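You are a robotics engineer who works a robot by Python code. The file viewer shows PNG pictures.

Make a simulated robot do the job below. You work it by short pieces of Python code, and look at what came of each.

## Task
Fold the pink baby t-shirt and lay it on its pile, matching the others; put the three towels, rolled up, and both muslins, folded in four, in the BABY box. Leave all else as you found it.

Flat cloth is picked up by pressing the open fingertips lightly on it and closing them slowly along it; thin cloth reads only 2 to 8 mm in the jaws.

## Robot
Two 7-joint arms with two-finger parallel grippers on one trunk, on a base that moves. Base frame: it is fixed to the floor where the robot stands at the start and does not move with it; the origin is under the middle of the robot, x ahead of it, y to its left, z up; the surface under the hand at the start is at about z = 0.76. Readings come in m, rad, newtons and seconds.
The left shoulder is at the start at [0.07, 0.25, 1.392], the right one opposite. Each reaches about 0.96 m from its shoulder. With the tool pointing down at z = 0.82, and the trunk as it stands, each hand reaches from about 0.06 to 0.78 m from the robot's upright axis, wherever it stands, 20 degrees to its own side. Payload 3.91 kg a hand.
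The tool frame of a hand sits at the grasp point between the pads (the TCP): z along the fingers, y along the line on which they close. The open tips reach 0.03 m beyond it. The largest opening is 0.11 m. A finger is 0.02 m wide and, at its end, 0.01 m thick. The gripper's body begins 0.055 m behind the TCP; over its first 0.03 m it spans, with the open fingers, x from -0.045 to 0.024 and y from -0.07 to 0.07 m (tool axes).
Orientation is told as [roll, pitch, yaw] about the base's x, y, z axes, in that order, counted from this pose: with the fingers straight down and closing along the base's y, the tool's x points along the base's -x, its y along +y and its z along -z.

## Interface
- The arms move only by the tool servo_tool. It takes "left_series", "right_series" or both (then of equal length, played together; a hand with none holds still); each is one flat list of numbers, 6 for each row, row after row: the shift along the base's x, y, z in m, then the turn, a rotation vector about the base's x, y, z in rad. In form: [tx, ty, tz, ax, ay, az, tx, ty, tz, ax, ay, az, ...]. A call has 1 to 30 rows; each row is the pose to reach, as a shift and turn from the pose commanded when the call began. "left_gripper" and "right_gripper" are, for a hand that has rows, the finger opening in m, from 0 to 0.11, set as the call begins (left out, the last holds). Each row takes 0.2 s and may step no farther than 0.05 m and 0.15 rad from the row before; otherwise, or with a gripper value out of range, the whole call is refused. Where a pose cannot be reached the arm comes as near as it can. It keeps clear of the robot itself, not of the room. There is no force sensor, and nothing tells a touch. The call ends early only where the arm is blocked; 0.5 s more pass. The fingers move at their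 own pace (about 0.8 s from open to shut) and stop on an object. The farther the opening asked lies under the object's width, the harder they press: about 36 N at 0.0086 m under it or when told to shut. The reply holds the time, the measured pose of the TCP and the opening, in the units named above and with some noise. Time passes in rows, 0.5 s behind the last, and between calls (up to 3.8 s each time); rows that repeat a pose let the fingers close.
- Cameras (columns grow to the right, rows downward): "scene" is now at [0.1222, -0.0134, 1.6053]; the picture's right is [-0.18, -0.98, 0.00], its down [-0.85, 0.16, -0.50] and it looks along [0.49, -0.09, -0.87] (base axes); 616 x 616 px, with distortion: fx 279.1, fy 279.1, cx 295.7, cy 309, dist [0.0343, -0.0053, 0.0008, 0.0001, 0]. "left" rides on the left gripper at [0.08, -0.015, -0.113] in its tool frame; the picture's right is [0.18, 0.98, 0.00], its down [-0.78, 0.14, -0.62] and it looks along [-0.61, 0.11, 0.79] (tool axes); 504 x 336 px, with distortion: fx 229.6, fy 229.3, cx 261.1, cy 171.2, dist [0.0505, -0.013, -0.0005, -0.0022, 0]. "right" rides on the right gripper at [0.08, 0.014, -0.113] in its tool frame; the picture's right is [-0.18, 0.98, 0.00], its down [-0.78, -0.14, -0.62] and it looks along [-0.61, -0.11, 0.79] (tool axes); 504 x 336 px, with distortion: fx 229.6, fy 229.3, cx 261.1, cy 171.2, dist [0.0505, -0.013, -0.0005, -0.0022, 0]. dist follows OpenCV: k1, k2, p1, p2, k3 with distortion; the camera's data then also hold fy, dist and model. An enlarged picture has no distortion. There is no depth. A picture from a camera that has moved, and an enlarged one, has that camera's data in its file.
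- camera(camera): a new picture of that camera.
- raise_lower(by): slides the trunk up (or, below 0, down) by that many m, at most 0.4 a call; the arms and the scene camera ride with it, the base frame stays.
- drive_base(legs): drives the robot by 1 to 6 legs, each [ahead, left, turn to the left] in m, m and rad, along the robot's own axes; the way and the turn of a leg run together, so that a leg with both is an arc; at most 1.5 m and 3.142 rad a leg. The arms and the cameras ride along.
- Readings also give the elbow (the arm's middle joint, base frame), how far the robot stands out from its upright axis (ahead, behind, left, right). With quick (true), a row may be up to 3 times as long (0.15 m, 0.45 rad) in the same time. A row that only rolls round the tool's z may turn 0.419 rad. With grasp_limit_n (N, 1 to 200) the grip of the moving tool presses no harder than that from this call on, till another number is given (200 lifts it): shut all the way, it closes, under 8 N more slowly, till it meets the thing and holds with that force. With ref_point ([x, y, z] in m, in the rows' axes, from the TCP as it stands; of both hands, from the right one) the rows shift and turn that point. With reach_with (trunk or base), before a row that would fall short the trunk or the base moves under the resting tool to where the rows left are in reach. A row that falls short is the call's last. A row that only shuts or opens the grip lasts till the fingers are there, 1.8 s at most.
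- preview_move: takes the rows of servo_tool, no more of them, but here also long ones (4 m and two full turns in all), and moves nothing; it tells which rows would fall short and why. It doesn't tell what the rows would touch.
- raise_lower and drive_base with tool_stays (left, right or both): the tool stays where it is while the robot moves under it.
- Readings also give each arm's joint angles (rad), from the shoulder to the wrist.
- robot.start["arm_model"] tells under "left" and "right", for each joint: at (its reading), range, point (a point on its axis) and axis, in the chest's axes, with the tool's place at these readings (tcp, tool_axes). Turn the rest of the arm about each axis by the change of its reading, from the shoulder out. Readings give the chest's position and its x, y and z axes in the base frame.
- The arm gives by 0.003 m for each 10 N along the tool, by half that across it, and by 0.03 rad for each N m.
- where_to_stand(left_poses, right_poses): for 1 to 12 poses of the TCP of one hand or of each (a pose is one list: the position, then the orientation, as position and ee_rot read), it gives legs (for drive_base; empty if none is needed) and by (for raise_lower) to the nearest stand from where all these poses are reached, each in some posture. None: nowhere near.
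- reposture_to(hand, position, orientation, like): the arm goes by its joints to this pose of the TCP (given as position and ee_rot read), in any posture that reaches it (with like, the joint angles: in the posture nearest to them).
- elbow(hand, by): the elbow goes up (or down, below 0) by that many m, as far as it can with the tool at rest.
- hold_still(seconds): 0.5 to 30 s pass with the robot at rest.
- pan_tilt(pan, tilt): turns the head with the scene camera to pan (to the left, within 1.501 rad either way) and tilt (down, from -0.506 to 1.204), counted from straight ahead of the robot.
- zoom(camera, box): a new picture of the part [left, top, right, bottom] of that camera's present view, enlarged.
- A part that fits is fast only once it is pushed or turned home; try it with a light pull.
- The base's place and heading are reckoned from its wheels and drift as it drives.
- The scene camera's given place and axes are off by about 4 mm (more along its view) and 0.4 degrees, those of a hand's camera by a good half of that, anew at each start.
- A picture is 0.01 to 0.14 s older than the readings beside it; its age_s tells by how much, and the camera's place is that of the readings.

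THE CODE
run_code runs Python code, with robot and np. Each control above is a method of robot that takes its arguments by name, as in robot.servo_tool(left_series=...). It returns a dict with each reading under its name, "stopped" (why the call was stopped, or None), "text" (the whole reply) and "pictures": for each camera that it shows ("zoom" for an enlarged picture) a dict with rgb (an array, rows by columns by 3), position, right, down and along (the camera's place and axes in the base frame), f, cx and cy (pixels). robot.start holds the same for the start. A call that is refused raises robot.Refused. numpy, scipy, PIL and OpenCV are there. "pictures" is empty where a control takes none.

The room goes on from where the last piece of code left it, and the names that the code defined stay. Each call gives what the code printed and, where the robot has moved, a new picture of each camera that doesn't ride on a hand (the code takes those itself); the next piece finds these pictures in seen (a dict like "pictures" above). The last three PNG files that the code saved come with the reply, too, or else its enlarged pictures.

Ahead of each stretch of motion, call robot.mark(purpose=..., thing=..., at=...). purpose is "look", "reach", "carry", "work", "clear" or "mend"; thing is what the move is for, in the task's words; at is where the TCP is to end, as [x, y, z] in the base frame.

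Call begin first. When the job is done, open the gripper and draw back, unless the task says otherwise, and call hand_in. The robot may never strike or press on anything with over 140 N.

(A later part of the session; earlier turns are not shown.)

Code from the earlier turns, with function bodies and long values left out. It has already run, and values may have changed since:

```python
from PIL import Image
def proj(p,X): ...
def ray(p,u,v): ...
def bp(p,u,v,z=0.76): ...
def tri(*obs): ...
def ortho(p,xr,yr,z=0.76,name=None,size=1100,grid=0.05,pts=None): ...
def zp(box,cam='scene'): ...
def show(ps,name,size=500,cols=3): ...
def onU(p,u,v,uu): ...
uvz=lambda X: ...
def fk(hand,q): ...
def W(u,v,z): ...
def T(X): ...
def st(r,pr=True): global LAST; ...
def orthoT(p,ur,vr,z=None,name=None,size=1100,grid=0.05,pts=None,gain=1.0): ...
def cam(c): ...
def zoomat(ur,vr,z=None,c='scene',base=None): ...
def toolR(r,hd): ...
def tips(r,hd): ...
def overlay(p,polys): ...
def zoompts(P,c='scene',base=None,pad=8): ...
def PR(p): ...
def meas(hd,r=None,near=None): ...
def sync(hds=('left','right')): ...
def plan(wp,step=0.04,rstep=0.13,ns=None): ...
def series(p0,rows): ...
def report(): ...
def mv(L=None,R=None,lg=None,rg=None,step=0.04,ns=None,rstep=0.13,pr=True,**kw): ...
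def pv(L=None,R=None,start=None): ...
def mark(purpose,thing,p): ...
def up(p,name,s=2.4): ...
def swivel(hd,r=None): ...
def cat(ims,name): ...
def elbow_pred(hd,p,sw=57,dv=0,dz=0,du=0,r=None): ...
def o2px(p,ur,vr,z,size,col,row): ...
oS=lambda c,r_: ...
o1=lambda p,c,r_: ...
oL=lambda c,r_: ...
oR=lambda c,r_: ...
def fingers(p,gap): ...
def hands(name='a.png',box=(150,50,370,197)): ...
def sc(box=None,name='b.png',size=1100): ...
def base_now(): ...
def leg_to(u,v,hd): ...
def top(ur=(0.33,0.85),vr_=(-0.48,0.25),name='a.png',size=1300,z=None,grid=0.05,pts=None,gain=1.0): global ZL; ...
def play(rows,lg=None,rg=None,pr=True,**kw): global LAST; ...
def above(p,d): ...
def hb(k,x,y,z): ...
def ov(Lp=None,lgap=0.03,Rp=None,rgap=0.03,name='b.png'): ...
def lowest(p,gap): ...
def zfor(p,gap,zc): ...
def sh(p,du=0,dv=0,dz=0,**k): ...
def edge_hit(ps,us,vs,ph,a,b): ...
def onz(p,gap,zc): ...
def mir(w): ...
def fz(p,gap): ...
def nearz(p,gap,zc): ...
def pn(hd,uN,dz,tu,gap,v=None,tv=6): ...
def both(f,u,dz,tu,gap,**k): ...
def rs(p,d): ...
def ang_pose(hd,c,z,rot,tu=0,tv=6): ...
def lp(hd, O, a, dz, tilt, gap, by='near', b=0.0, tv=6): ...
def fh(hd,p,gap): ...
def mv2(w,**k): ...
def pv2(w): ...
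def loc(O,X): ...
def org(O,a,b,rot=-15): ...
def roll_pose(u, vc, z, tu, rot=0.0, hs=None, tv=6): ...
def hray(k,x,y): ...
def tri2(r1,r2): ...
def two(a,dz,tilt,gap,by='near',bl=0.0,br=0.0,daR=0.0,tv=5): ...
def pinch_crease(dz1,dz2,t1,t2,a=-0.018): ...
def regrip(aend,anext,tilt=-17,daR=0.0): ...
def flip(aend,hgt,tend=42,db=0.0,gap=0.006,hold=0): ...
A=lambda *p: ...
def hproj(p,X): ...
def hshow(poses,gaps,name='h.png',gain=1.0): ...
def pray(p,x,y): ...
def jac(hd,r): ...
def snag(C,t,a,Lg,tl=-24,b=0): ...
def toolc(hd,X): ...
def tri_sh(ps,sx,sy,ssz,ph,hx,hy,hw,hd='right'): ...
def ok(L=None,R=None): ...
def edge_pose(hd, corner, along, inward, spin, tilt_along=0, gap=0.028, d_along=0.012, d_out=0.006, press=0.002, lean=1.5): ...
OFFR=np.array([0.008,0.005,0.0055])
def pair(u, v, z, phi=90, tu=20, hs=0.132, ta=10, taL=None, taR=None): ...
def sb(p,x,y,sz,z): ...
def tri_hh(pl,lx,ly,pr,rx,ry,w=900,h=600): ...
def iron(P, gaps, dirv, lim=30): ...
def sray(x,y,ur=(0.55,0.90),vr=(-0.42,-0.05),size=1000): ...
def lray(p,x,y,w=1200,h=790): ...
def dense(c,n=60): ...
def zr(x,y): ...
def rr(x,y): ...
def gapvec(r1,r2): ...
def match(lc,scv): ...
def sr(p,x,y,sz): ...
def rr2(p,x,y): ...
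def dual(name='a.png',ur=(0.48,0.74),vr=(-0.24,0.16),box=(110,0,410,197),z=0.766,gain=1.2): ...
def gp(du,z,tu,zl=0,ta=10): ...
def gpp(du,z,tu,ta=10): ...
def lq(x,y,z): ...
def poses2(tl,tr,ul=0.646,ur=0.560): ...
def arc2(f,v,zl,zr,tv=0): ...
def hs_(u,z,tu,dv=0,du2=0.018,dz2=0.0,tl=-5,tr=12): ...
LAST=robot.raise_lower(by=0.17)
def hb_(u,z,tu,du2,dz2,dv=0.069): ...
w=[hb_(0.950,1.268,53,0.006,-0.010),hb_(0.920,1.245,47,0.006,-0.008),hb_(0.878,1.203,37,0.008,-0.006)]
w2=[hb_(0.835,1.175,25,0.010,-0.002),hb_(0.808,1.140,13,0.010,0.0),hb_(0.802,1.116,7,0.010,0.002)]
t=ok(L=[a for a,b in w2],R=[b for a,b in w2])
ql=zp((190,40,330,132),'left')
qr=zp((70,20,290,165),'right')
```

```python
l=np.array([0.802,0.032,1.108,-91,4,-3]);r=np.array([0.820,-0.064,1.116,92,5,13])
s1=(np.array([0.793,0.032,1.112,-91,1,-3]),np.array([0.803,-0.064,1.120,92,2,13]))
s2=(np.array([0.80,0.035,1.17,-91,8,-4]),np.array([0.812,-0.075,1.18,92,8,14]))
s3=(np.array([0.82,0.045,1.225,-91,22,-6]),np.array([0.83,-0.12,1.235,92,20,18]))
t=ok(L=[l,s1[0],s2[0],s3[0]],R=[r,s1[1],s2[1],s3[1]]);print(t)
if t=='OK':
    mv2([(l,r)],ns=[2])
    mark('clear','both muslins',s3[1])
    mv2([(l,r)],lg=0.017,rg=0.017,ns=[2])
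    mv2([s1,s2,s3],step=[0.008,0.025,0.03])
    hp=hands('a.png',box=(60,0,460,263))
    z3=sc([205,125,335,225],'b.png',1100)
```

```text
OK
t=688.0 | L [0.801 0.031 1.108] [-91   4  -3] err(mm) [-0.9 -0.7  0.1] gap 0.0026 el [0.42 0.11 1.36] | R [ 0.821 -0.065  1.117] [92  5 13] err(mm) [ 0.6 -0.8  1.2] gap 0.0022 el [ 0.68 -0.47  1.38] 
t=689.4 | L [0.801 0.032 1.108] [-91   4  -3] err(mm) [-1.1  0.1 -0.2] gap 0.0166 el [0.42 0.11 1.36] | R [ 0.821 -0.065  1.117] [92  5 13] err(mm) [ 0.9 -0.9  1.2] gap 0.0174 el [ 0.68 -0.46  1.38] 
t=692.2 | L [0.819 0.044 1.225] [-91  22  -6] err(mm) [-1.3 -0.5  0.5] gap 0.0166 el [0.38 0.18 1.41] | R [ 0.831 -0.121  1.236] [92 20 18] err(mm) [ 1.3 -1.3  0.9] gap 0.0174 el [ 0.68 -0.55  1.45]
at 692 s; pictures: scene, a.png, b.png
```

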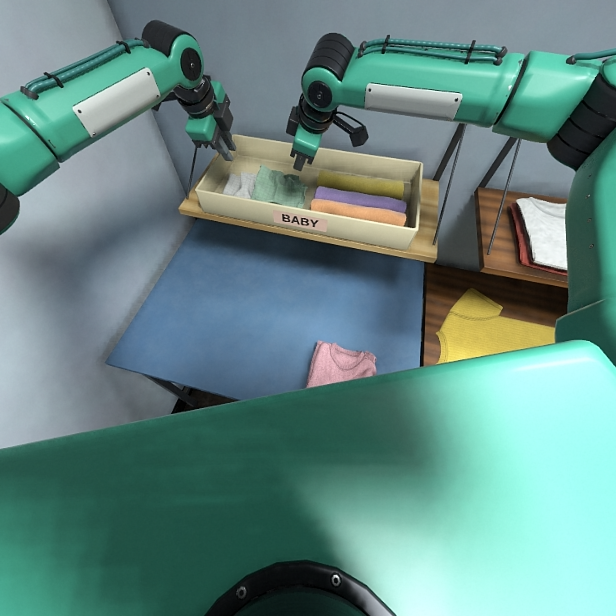

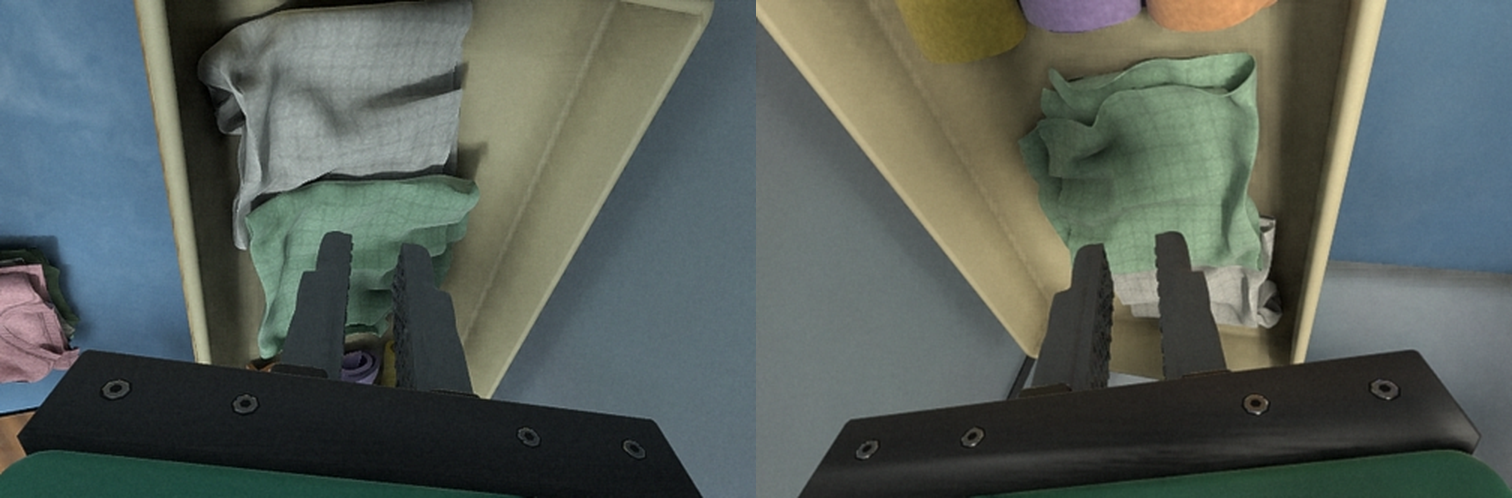

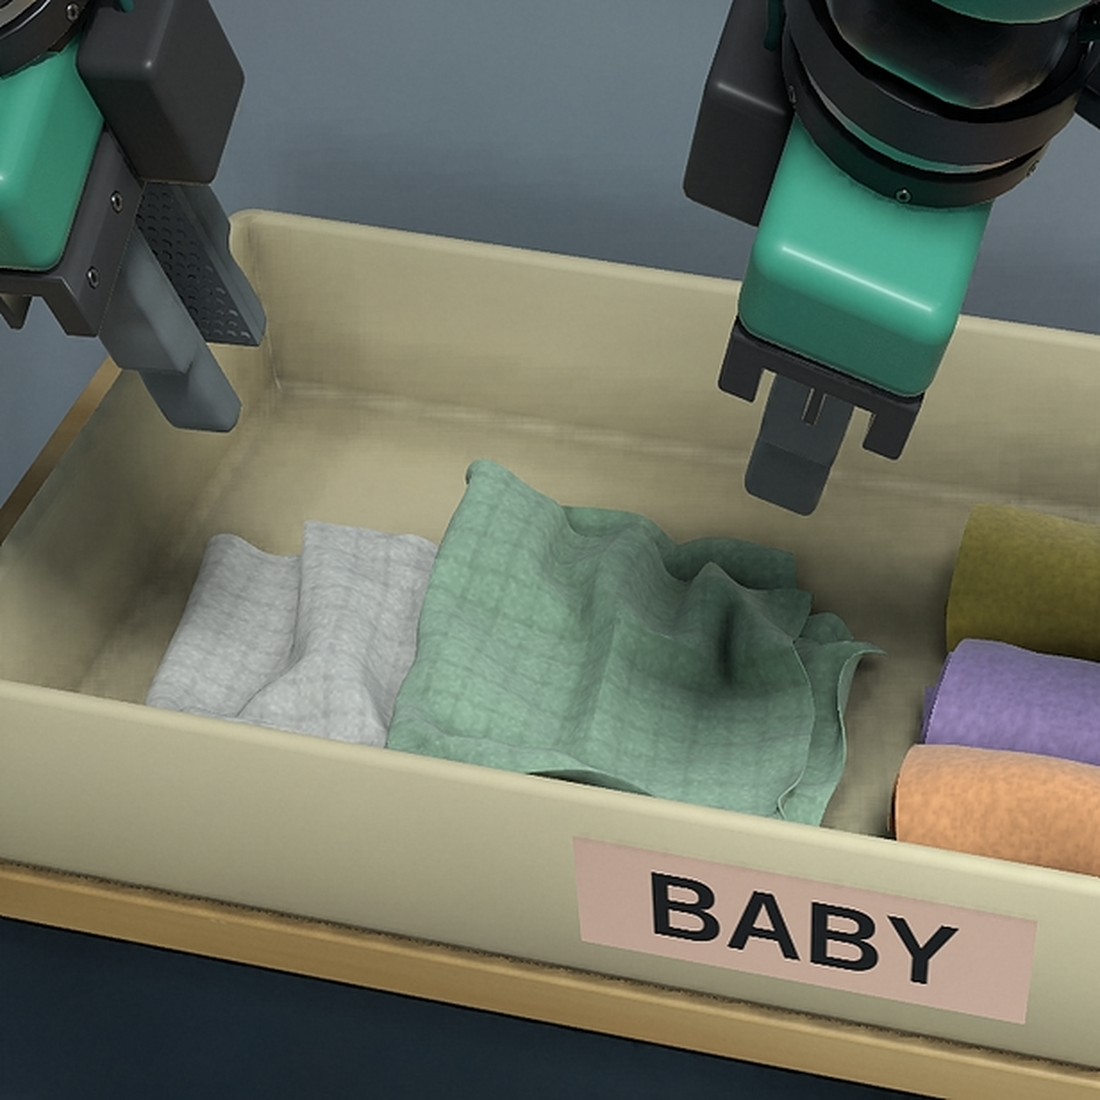

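```python
ql=zp((140,0,340,150),'left');Image.fromarray(np.clip(ql['rgb']*1.5,0,255).astype(np.uint8)).resize((1200,790),Image.LANCZOS).save('a.png')
qr=zp((170,15,390,175),'right');Image.fromarray(np.clip(qr['rgb']*1.5,0,255).astype(np.uint8)).resize((1200,790),Image.LANCZOS).save('b.png')
dual('c.png',ur=(0.74,1.02),vr=(-0.18,0.14),box=(60,0,460,263),z=1.108,gain=1.4)
```

```text
at 692 s; pictures: a.png, b.png, c.png
```

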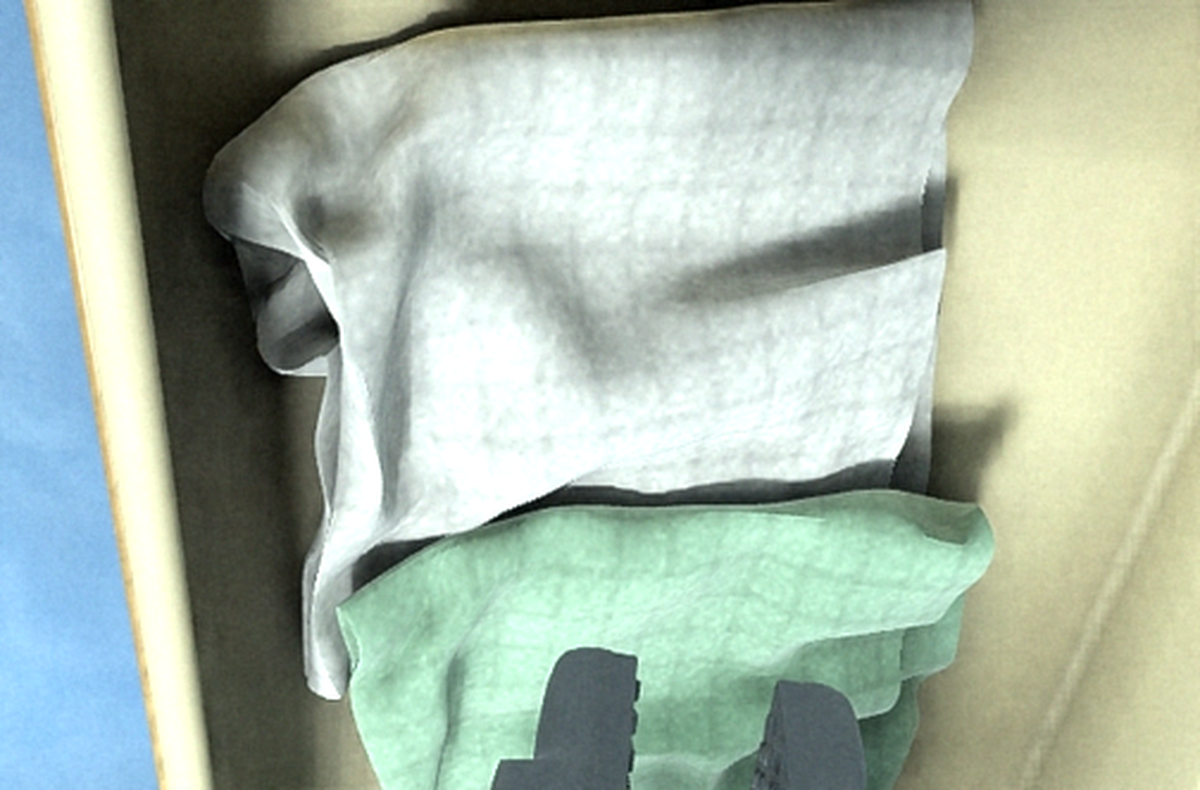

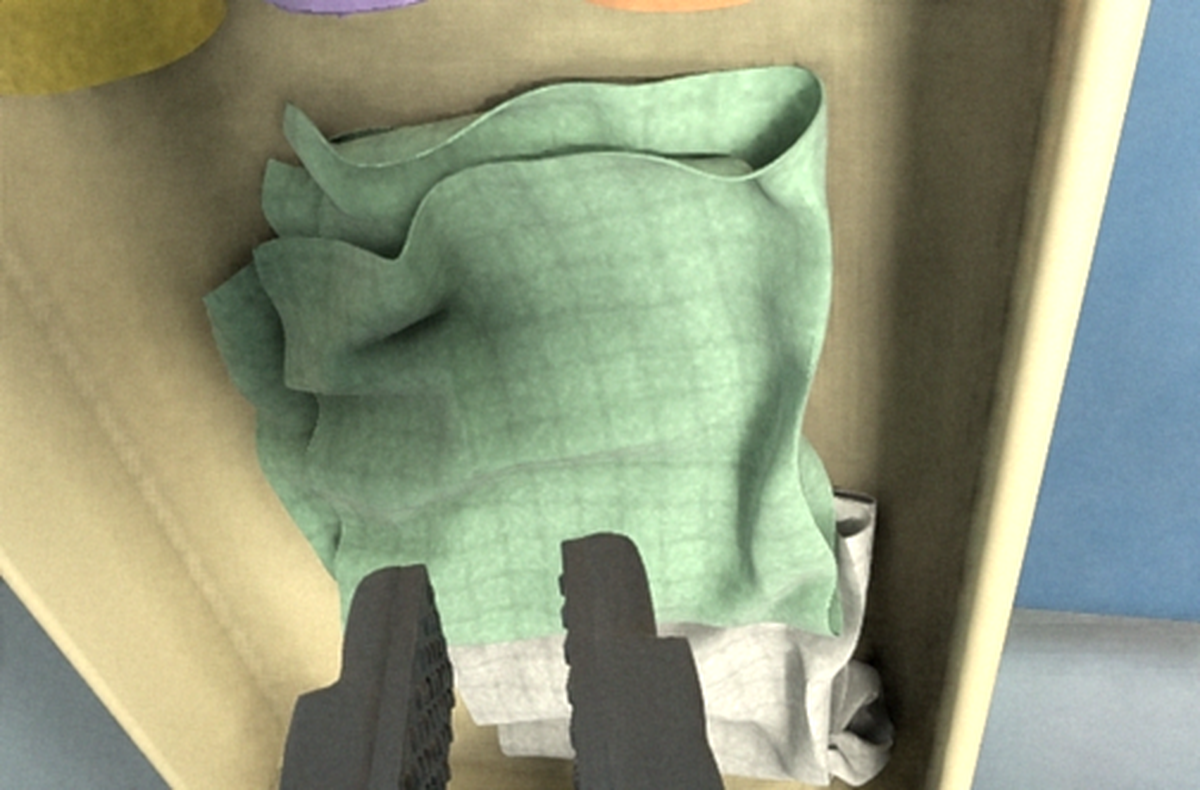

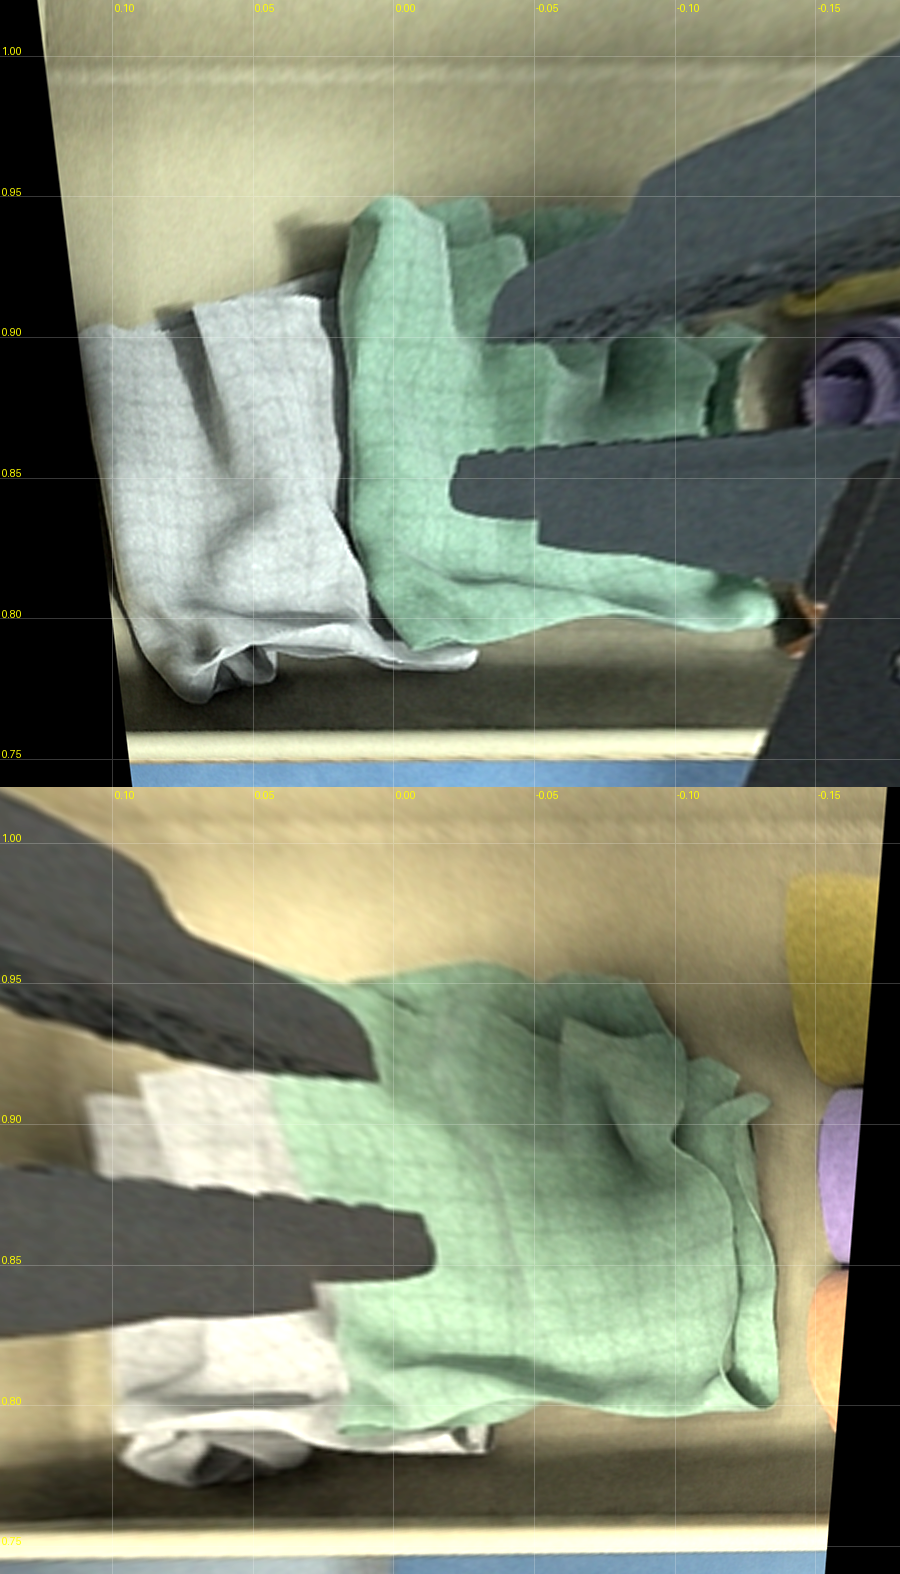

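```python
def rq(x,y):
    o,d=lray(qr,x,y);return o-OFFR,d
print('white ridge',tri2(sr(z3,304,522,1100),lray(ql,945,249)))
print('white far-left',tri2(sr(z3,218,535,1100),lray(ql,970,15)))
print('green far-left',tri2(sr(z3,478,461,1100),lray(ql,992,545)))
print('green near-left',tri2(lray(ql,338,608),rq(838,634)))
print('white near-right',tri2(lray(ql,310,692),rq(875,495)))
print('white curl',tri2(lray(ql,205,190),rq(885,765)))
print('green top bump',tri2(sr(z3,712,562,1100),rq(287,386)))
print('green K1',tri2(sr(z3,810,597,1100),rq(255,250)))
print('green K3',tri2(sr(z3,886,652,1100),rq(289,103)))
print('green K0',tri2(sr(z3,795,553,1100),rq(205,299)))
print('floor corner',tri2(sr(z3,279,388,1100),lray(hp[0],613,5,756,498)))
```

```text
white ridge (array([0.91  , 0.0721, 1.107 ]), 0.0038)
white far-left (array([0.9115, 0.1083, 1.093 ]), 0.0009)
green far-left (array([0.9333, 0.0151, 1.125 ]), 0.0039)
green near-left (array([0.7879, 0.0018, 1.1223]), 0.0011)
white near-right (array([ 0.7834, -0.0309,  1.1039]), 0.0)
white curl (array([0.7712, 0.0728, 1.1144]), 0.0021)
green top bump (array([ 0.9351, -0.0635,  1.1042]), 0.0099)
green K1 (array([ 0.9342, -0.0984,  1.0971]), 0.0087)
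green K3 (array([ 0.914 , -0.1308,  1.0946]), 0.0061)
green K0 (array([ 0.9501, -0.0887,  1.1023]), 0.0101)
floor corner (array([1.0055, 0.1211, 1.0919]), 0.0074)
at 692 s; pictures: none, as the robot has not moved
```

```python
print(LAST["right joints allow a turn about the tool's z of"],LAST["left joints allow a turn about the tool's z of"])
PS=np.array([0.938,0.012,1.117,178,28,4])
Rw=[[0.88,-0.06,1.215,135,25,10],sh(PS,-0.012,0,0.05),PS,sh(PS,0.002,0.032,-0.003)]
Lw=[[0.72,0.06,1.25,-91,26,-6],[0.64,0.08,1.25,-91,28,0]]
print(ok(R=Rw,L=Lw+[Lw[-1]]*2),[elbow_pred('right',x,88) for x in Rw],elbow_pred('left',Lw[-1],88))
PSl=np.array([0.930,0.007,1.112,-182,40,-3])
print(ok(L=[[0.87,0.03,1.2,-135,32,-4],sh(PSl,-0.02,0,0.05),PSl,sh(PSl,0.002,0.032,-0.003)],R=[[0.75,-0.2,1.26,92,25,15]]*4),elbow_pred('left',PSl,88))
```

```text
[3.142, -2.793] [1.745, -4.189]
right hand would fall short: row 4 (row 4: the arm is stretched; short by 0.019 m and 0.0 rad; no clear posture reaches the last pose from here; it does with the base 0.071 m ahead and 0.071 to the left; with reach_with the robot looks for a place from which t [(array([ 0.679, -0.451,  1.4  ]), np.float64(0.657), np.float64(1.31)), (array([ 0.63 , -0.318,  1.377]), np.float64(0.748), np.float64(1.22)), (array([ 0.613, -0.296,  1.352]), np.float64(0.761), np.float64(1.12)), (array([ 0.571, -0.234,  1.353]), np.float64(0.785), np.float64(1.05))] (array([0.235, 0.292, 1.415]), np.float64(0.499), np.float64(1.25))
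OK (array([0.429, 0.079, 1.335]), np.float64(0.742), np.float64(0.72))
at 692 s; pictures: scene
```

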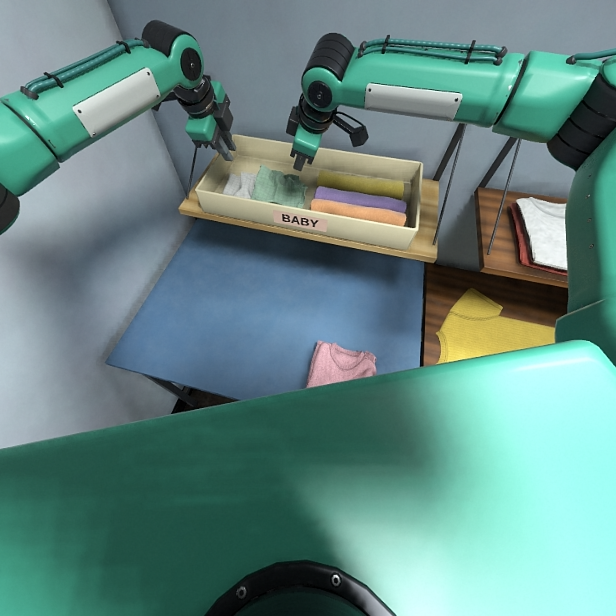

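```python
THING='green muslin'
PSl=np.array([0.930,0.007,1.112,-180,41,2])
Lw=[[0.865,0.03,1.205,-135,33,-3],sh(PSl,-0.018,0,0.045)];Rw=[[0.80,-0.15,1.255,92,22,17],[0.76,-0.19,1.265,92,25,15]]
t=ok(L=Lw+[PSl,sh(PSl,0.002,0.032,-0.003)],R=Rw+[Rw[-1]]*2);print(t)
if t=='OK':
    mark('reach','green muslin',PSl)
    mv(L=Lw,R=Rw,lg=0.028)
    hp=hands('c.png',box=(110,10,440,227));hshow([PSl,None],[0.028,0],name='a.png',gain=1.3)
    ql=zp((190,30,430,188),'left');Image.fromarray(np.clip(ql['rgb']*1.4,0,255).astype(np.uint8)).resize((1200,790),Image.LANCZOS).save('b.png')
    orthoT(zp((110,0,470,237),'left'),(0.76,1.0),(-0.17,0.13),z=1.105,name='c.png',size=1100,gain=1.3)
```

```text
OK
t=696.1 | L [0.911 0.006 1.157] [-180   41    2] err(mm) [-1.4 -1.2  0.1] gap 0.0278 el [0.41 0.12 1.38] | R [ 0.759 -0.192  1.265] [92 25 15] err(mm) [-0.6 -1.9  0.5] gap 0.0174 el [ 0.66 -0.62  1.47]
at 696 s; pictures: scene, a.png, b.png, c.png
```

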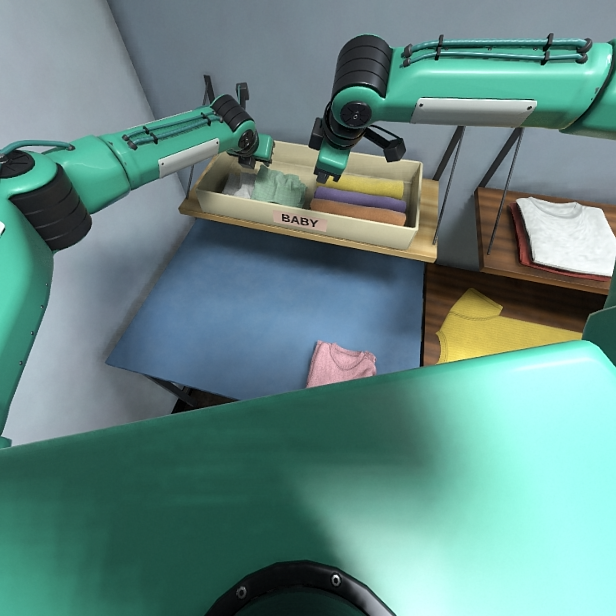

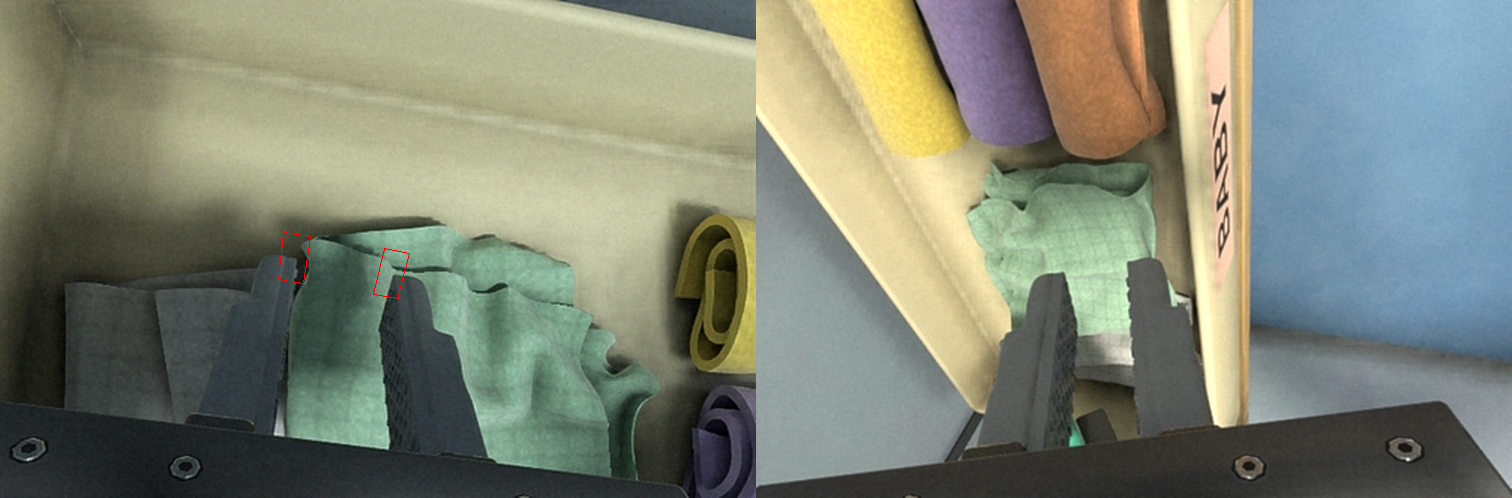

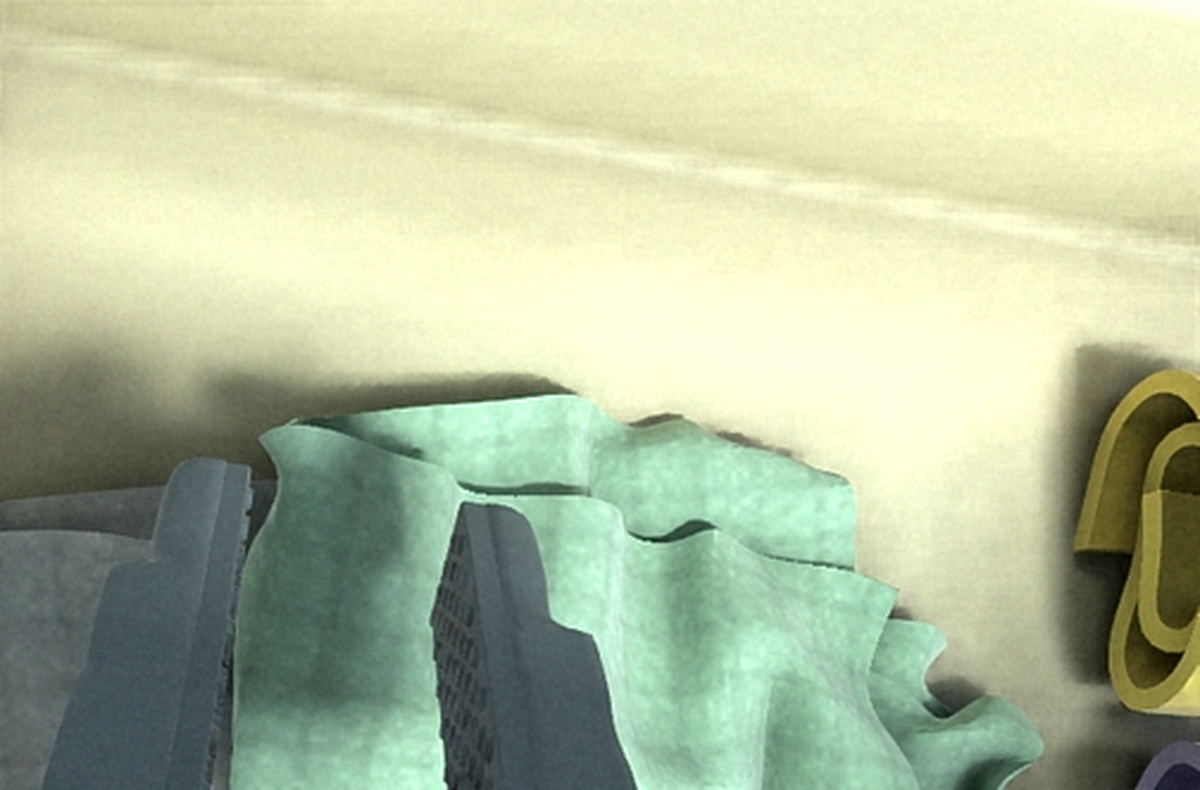

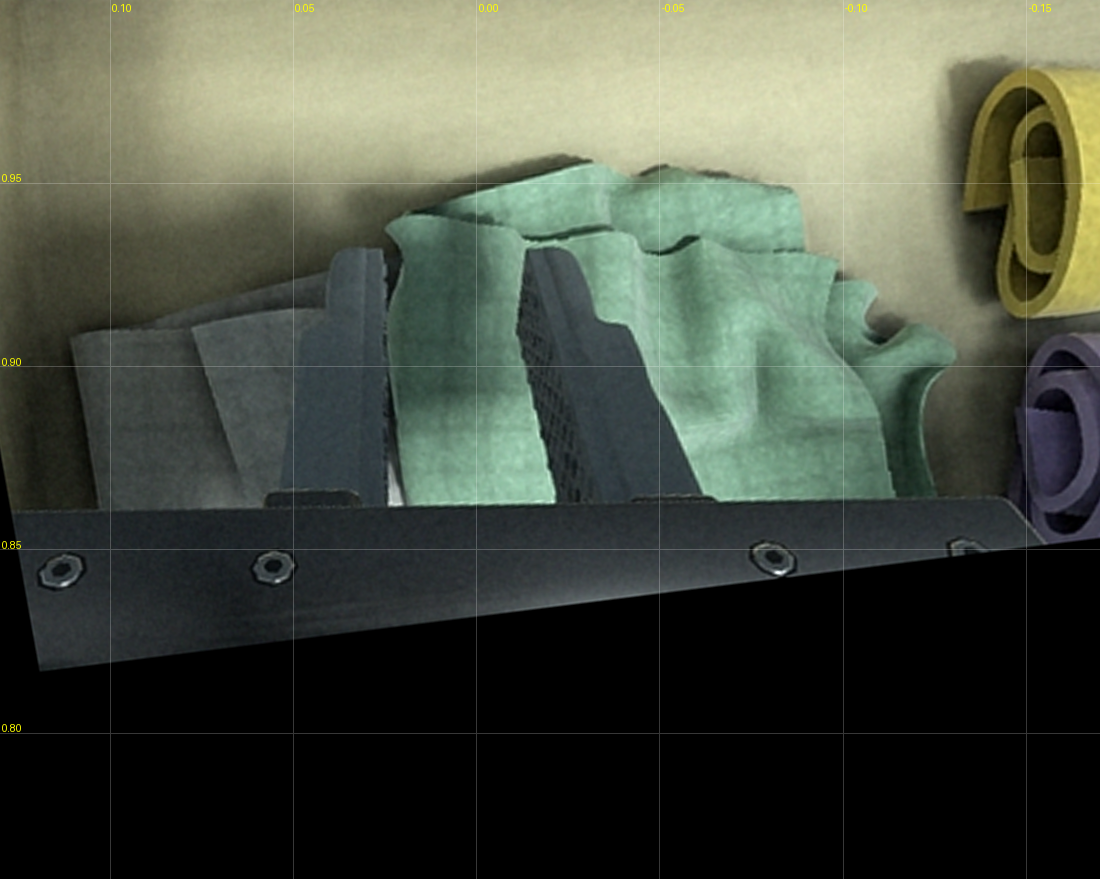

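```python
PSl=np.array([0.931,0.011,1.113,-180,41,2])
mv(L=[PSl],lg=0.030,step=0.018)
mv(L=[PSl],lg=0.0,ns=[4],grasp_limit_n=15)
g=LAST['left_finger_gap']
ql=zp((190,60,370,178),'left');Image.fromarray(np.clip(ql['rgb']*1.6,0,255).astype(np.uint8)).resize((1000,658),Image.LANCZOS).save('a.png')
if g>0.0008:
    P2=sh(PSl,0.001,0.027,0.0)
    mark('work','green muslin',P2)
    mv(L=[P2],step=0.008)
    orthoT(zp((110,0,490,250),'left'),(0.80,1.0),(-0.17,0.13),z=1.105,name='b.png',size=1100,gain=1.3)
    qr=zp((170,50,370,182),'right');Image.fromarray(np.clip(qr['rgb']*1.3,0,255).astype(np.uint8)).resize((1200,790),Image.LANCZOS).save('c.png')
```

```text
t=697.3 | L [0.93  0.011 1.113] [-180   41    2] err(mm) [-1.5 -0.5  0.2] gap 0.0296 el [0.43 0.09 1.35] | R [ 0.759 -0.192  1.266] [92 25 15] err(mm) [-0.8 -1.7  0.6] gap 0.0174 el [ 0.67 -0.62  1.47] 
t=700.1 | L [0.93  0.01  1.113] [-180   41    2] err(mm) [-1.  -0.6 -0.3] gap 0.0022 el [0.43 0.09 1.35] | R [ 0.759 -0.192  1.265] [92 25 15] err(mm) [-0.6 -1.9  0.5] gap 0.0174 el [ 0.67 -0.62  1.47] 
t=701.2 | L [0.931 0.037 1.113] [-180   41    2] err(mm) [-0.9 -0.6 -0.1] gap 0.0022 el [0.42 0.09 1.34] | R [ 0.759 -0.192  1.265] [92 25 15] err(mm) [-0.6 -1.7  0.5] gap 0.0174 el [ 0.66 -0.62  1.47]
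at 701 s; pictures: scene, a.png, b.png, c.png
```

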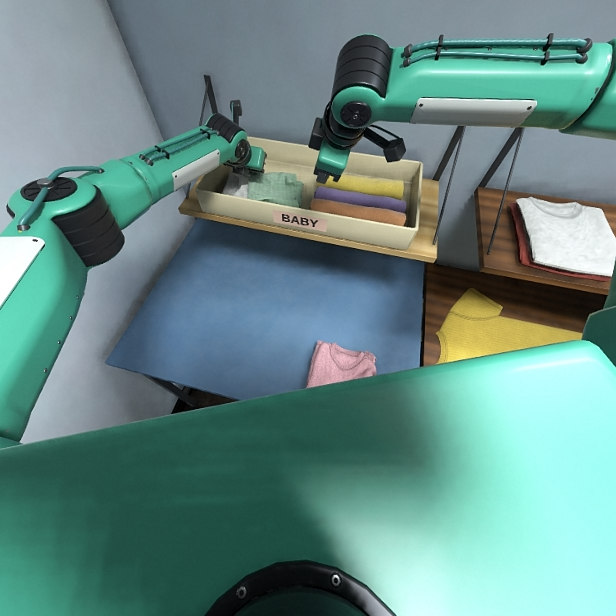

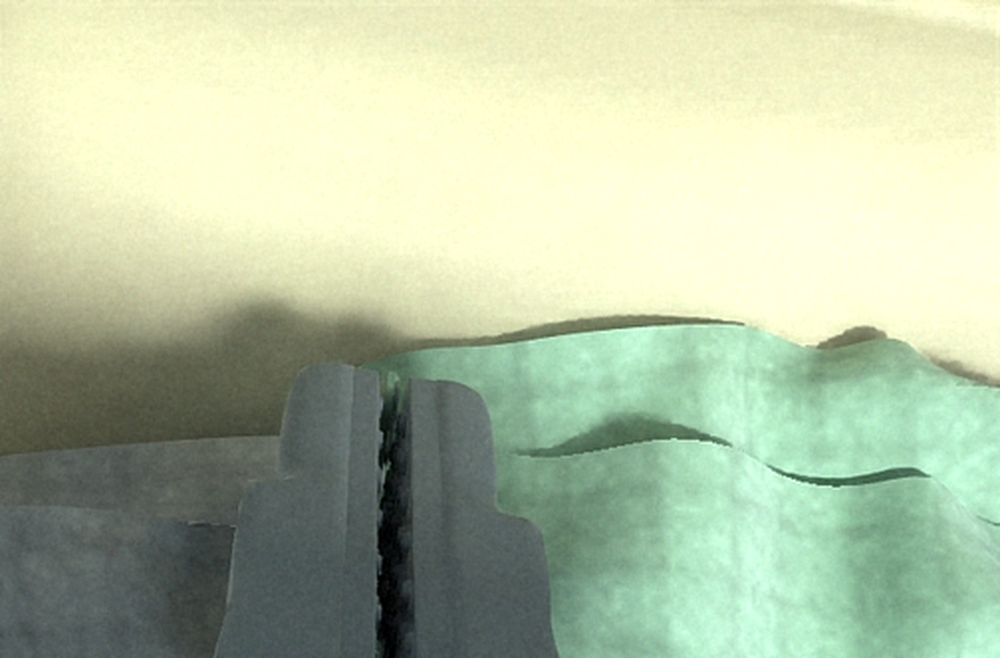

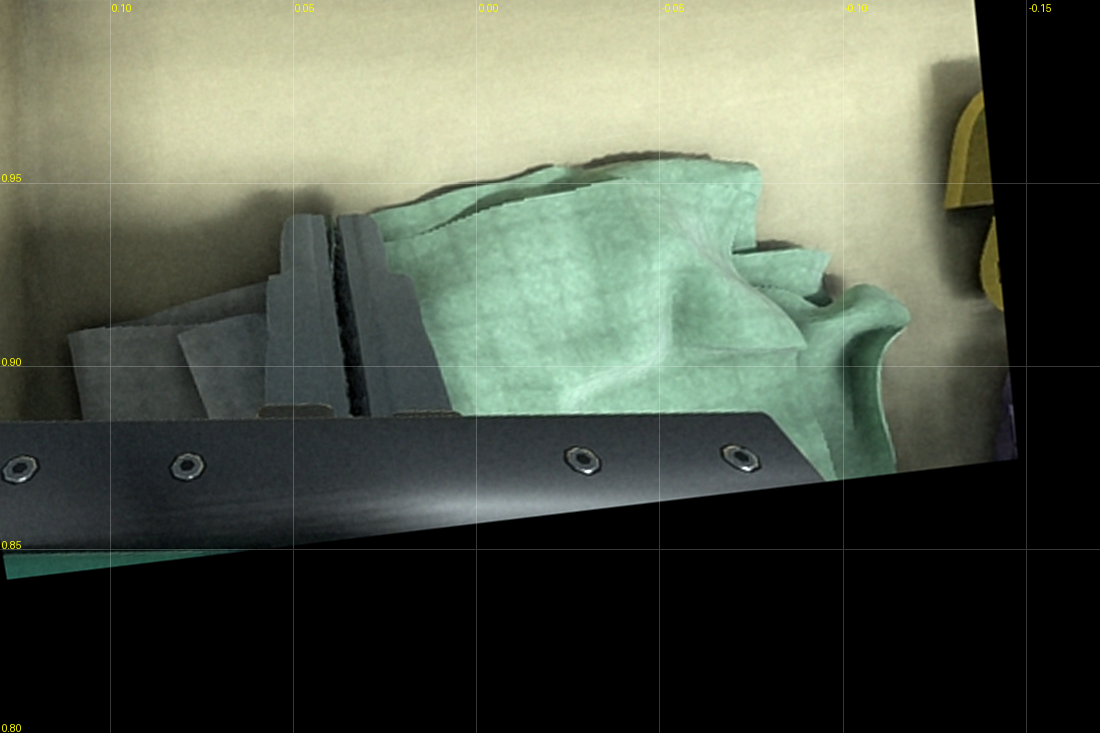

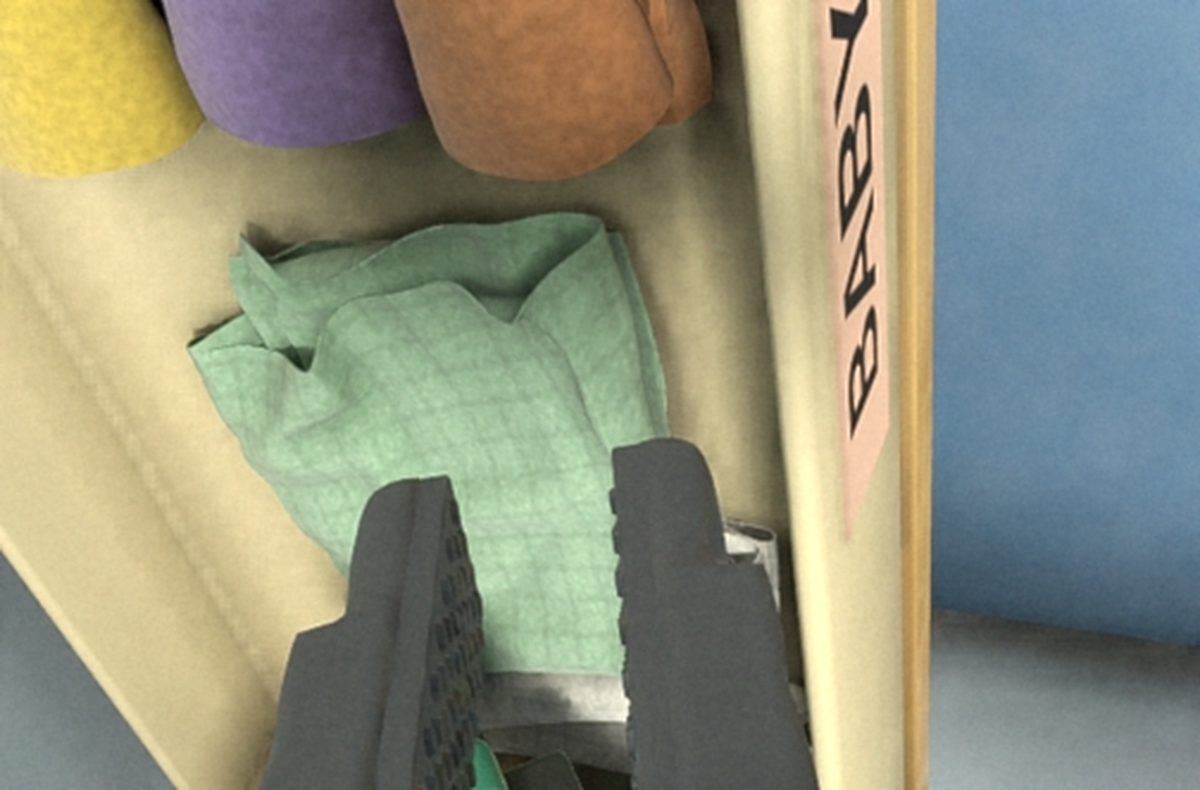

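```python
P3=sh(P2,0,0.002,-0.002)
Lw=[sh(P2,0,0.012,0.002),sh(P2,-0.015,0.010,0.045),np.array([0.86,0.04,1.225,-165,34,0])]
t=ok(L=[P3]+Lw);print(t)
if t=='OK':
    mark('clear','green muslin',Lw[-1])
    mv(L=[P3],lg=0.018,ns=[2])
    mv(L=Lw,step=[0.007,0.025,0.035])
    fl=zp((90,0,470,250),'left');Image.fromarray(np.clip(fl['rgb']*1.3,0,255).astype(np.uint8)).resize((1200,790),Image.LANCZOS).save('a.png')
    z3=sc([205,135,335,225],'b.png',1100)
    qr=zp((170,50,370,182),'right');Image.fromarray(np.clip(qr['rgb']*1.3,0,255).astype(np.uint8)).resize((1200,790),Image.LANCZOS).save('c.png')
```

```text
OK
t=702.1 | L [0.931 0.04  1.111] [-180   41    2] err(mm) [-1.4  0.   0.2] gap 0.0181 el [0.42 0.09 1.34] | R [ 0.759 -0.192  1.265] [92 25 15] err(mm) [-0.6 -1.8  0.5] gap 0.0174 el [ 0.67 -0.62  1.47] 
t=704.3 | L [0.858 0.04  1.226] [-165   34    0] err(mm) [-2.  -0.5  0.8] gap 0.0181 el [0.38 0.17 1.42] | R [ 0.76  -0.191  1.265] [92 25 15] err(mm) [-0.2 -1.   0.5] gap 0.0174 el [ 0.66 -0.62  1.47]
at 704 s; pictures: scene, a.png, b.png, c.png
```

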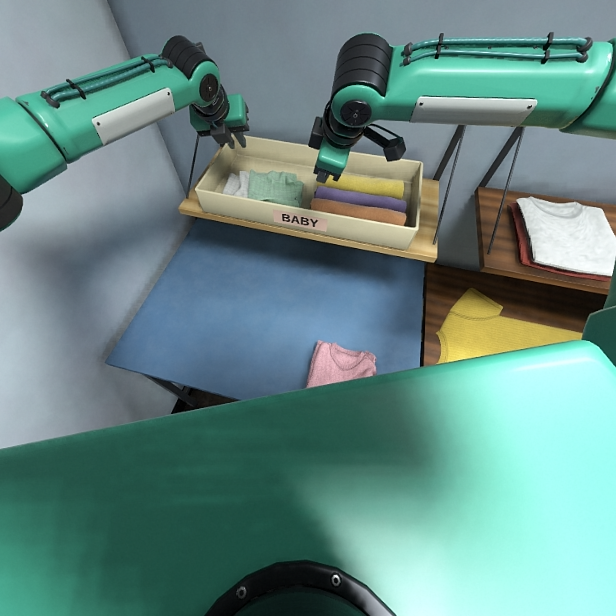

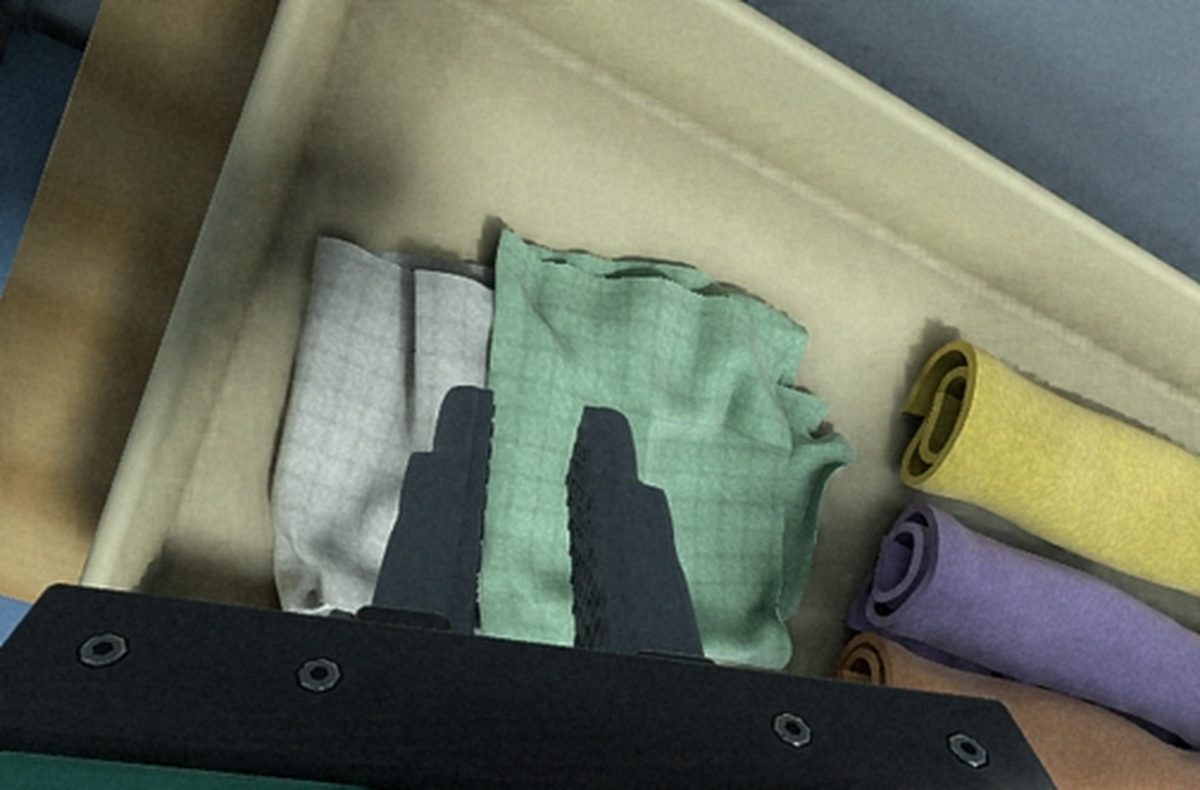

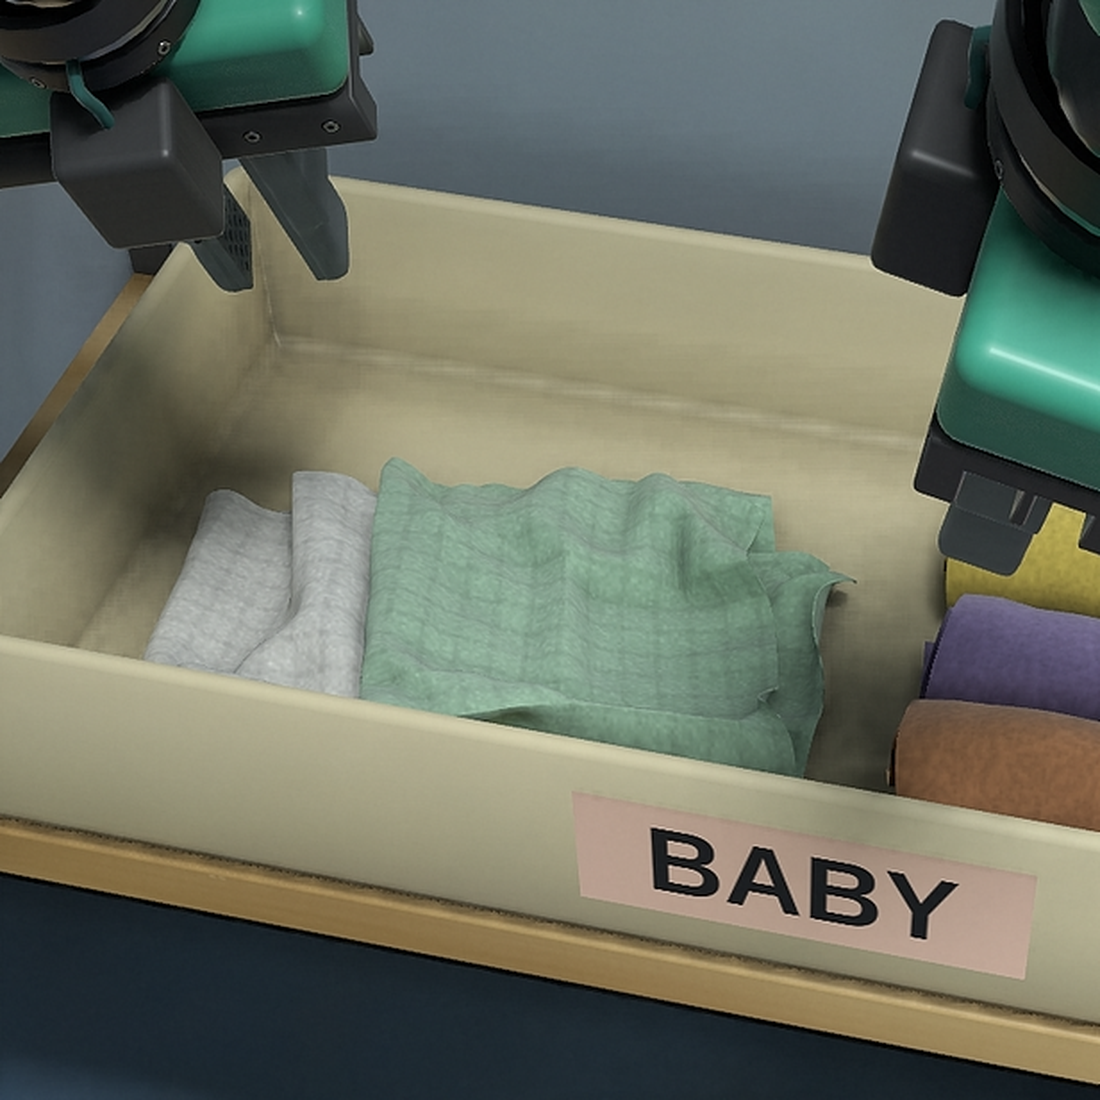

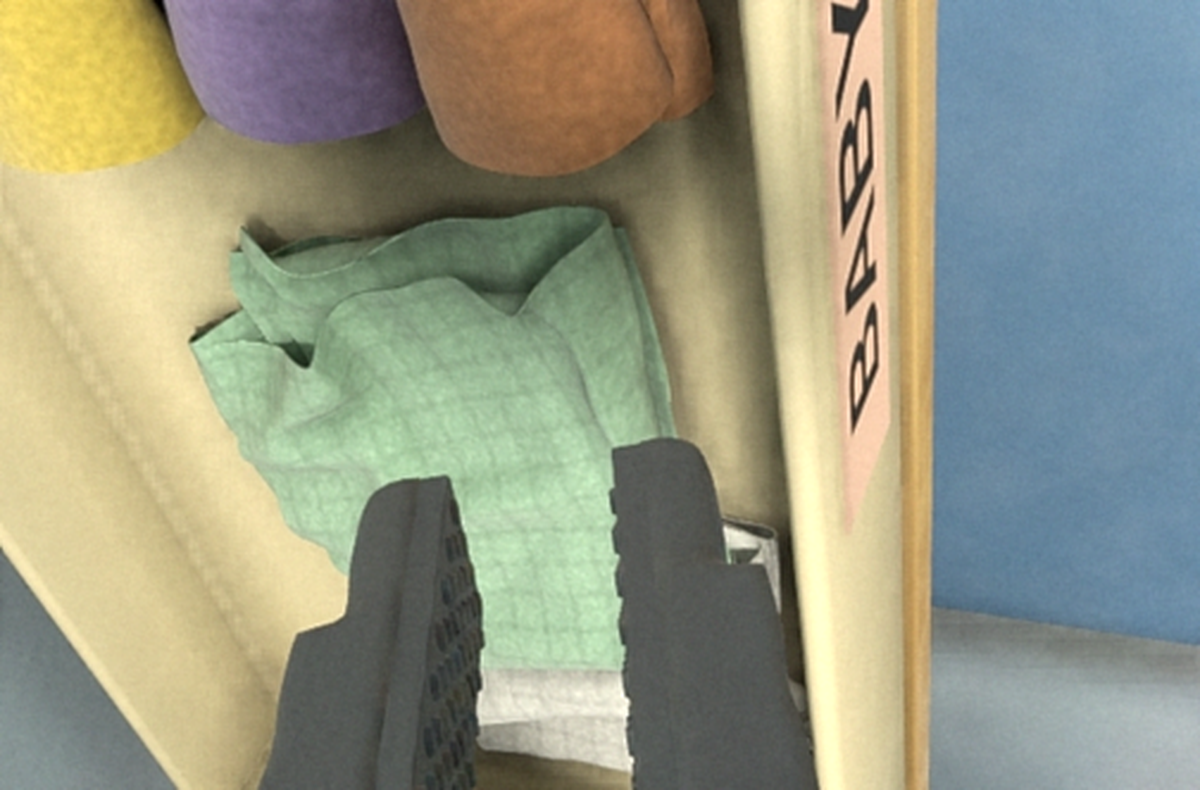

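```python
Lw=[[0.76,0.045,1.25,-150,32,0],[0.655,0.04,1.255,-140,30,0]];Rw=[[0.70,-0.22,1.27,88,25,14],[0.635,-0.25,1.265,80,26,12]]
t=ok(L=Lw,R=Rw);print(t,elbow_pred('left',Lw[-1],88),elbow_pred('right',Rw[-1],88))
if t=='OK':
    mark('clear','both muslins',Lw[-1])
    mv(L=Lw,R=Rw,lg=0.06,rg=0.06)
    fl=robot.camera(camera='left')['pictures']['left'];fr=robot.camera(camera='right')['pictures']['right']
    cat([Image.fromarray(np.clip(p['rgb']*1.2,0,255).astype(np.uint8)).resize((756,504),Image.LANCZOS) for p in (fl,fr)],'a.png')
    z3=sc([180,110,450,290],'b.png',1200)
    z4=sc([285,310,405,410],'c.png',900)
```

```text
OK (array([0.262, 0.277, 1.415]), np.float64(0.497), np.float64(1.25)) (array([ 0.665, -0.641,  1.423]), np.float64(0.345), np.float64(1.61))
t=706.0 | L [0.654 0.041 1.255] [-140   30    0] err(mm) [-1.   1.1  0.1] gap 0.0599 el [0.26 0.28 1.44] | R [ 0.635 -0.251  1.265] [80 26 12] err(mm) [ 0.3 -0.9  0.4] gap 0.0599 el [ 0.65 -0.65  1.48]
at 706 s; pictures: scene, a.png, b.png, c.png
```

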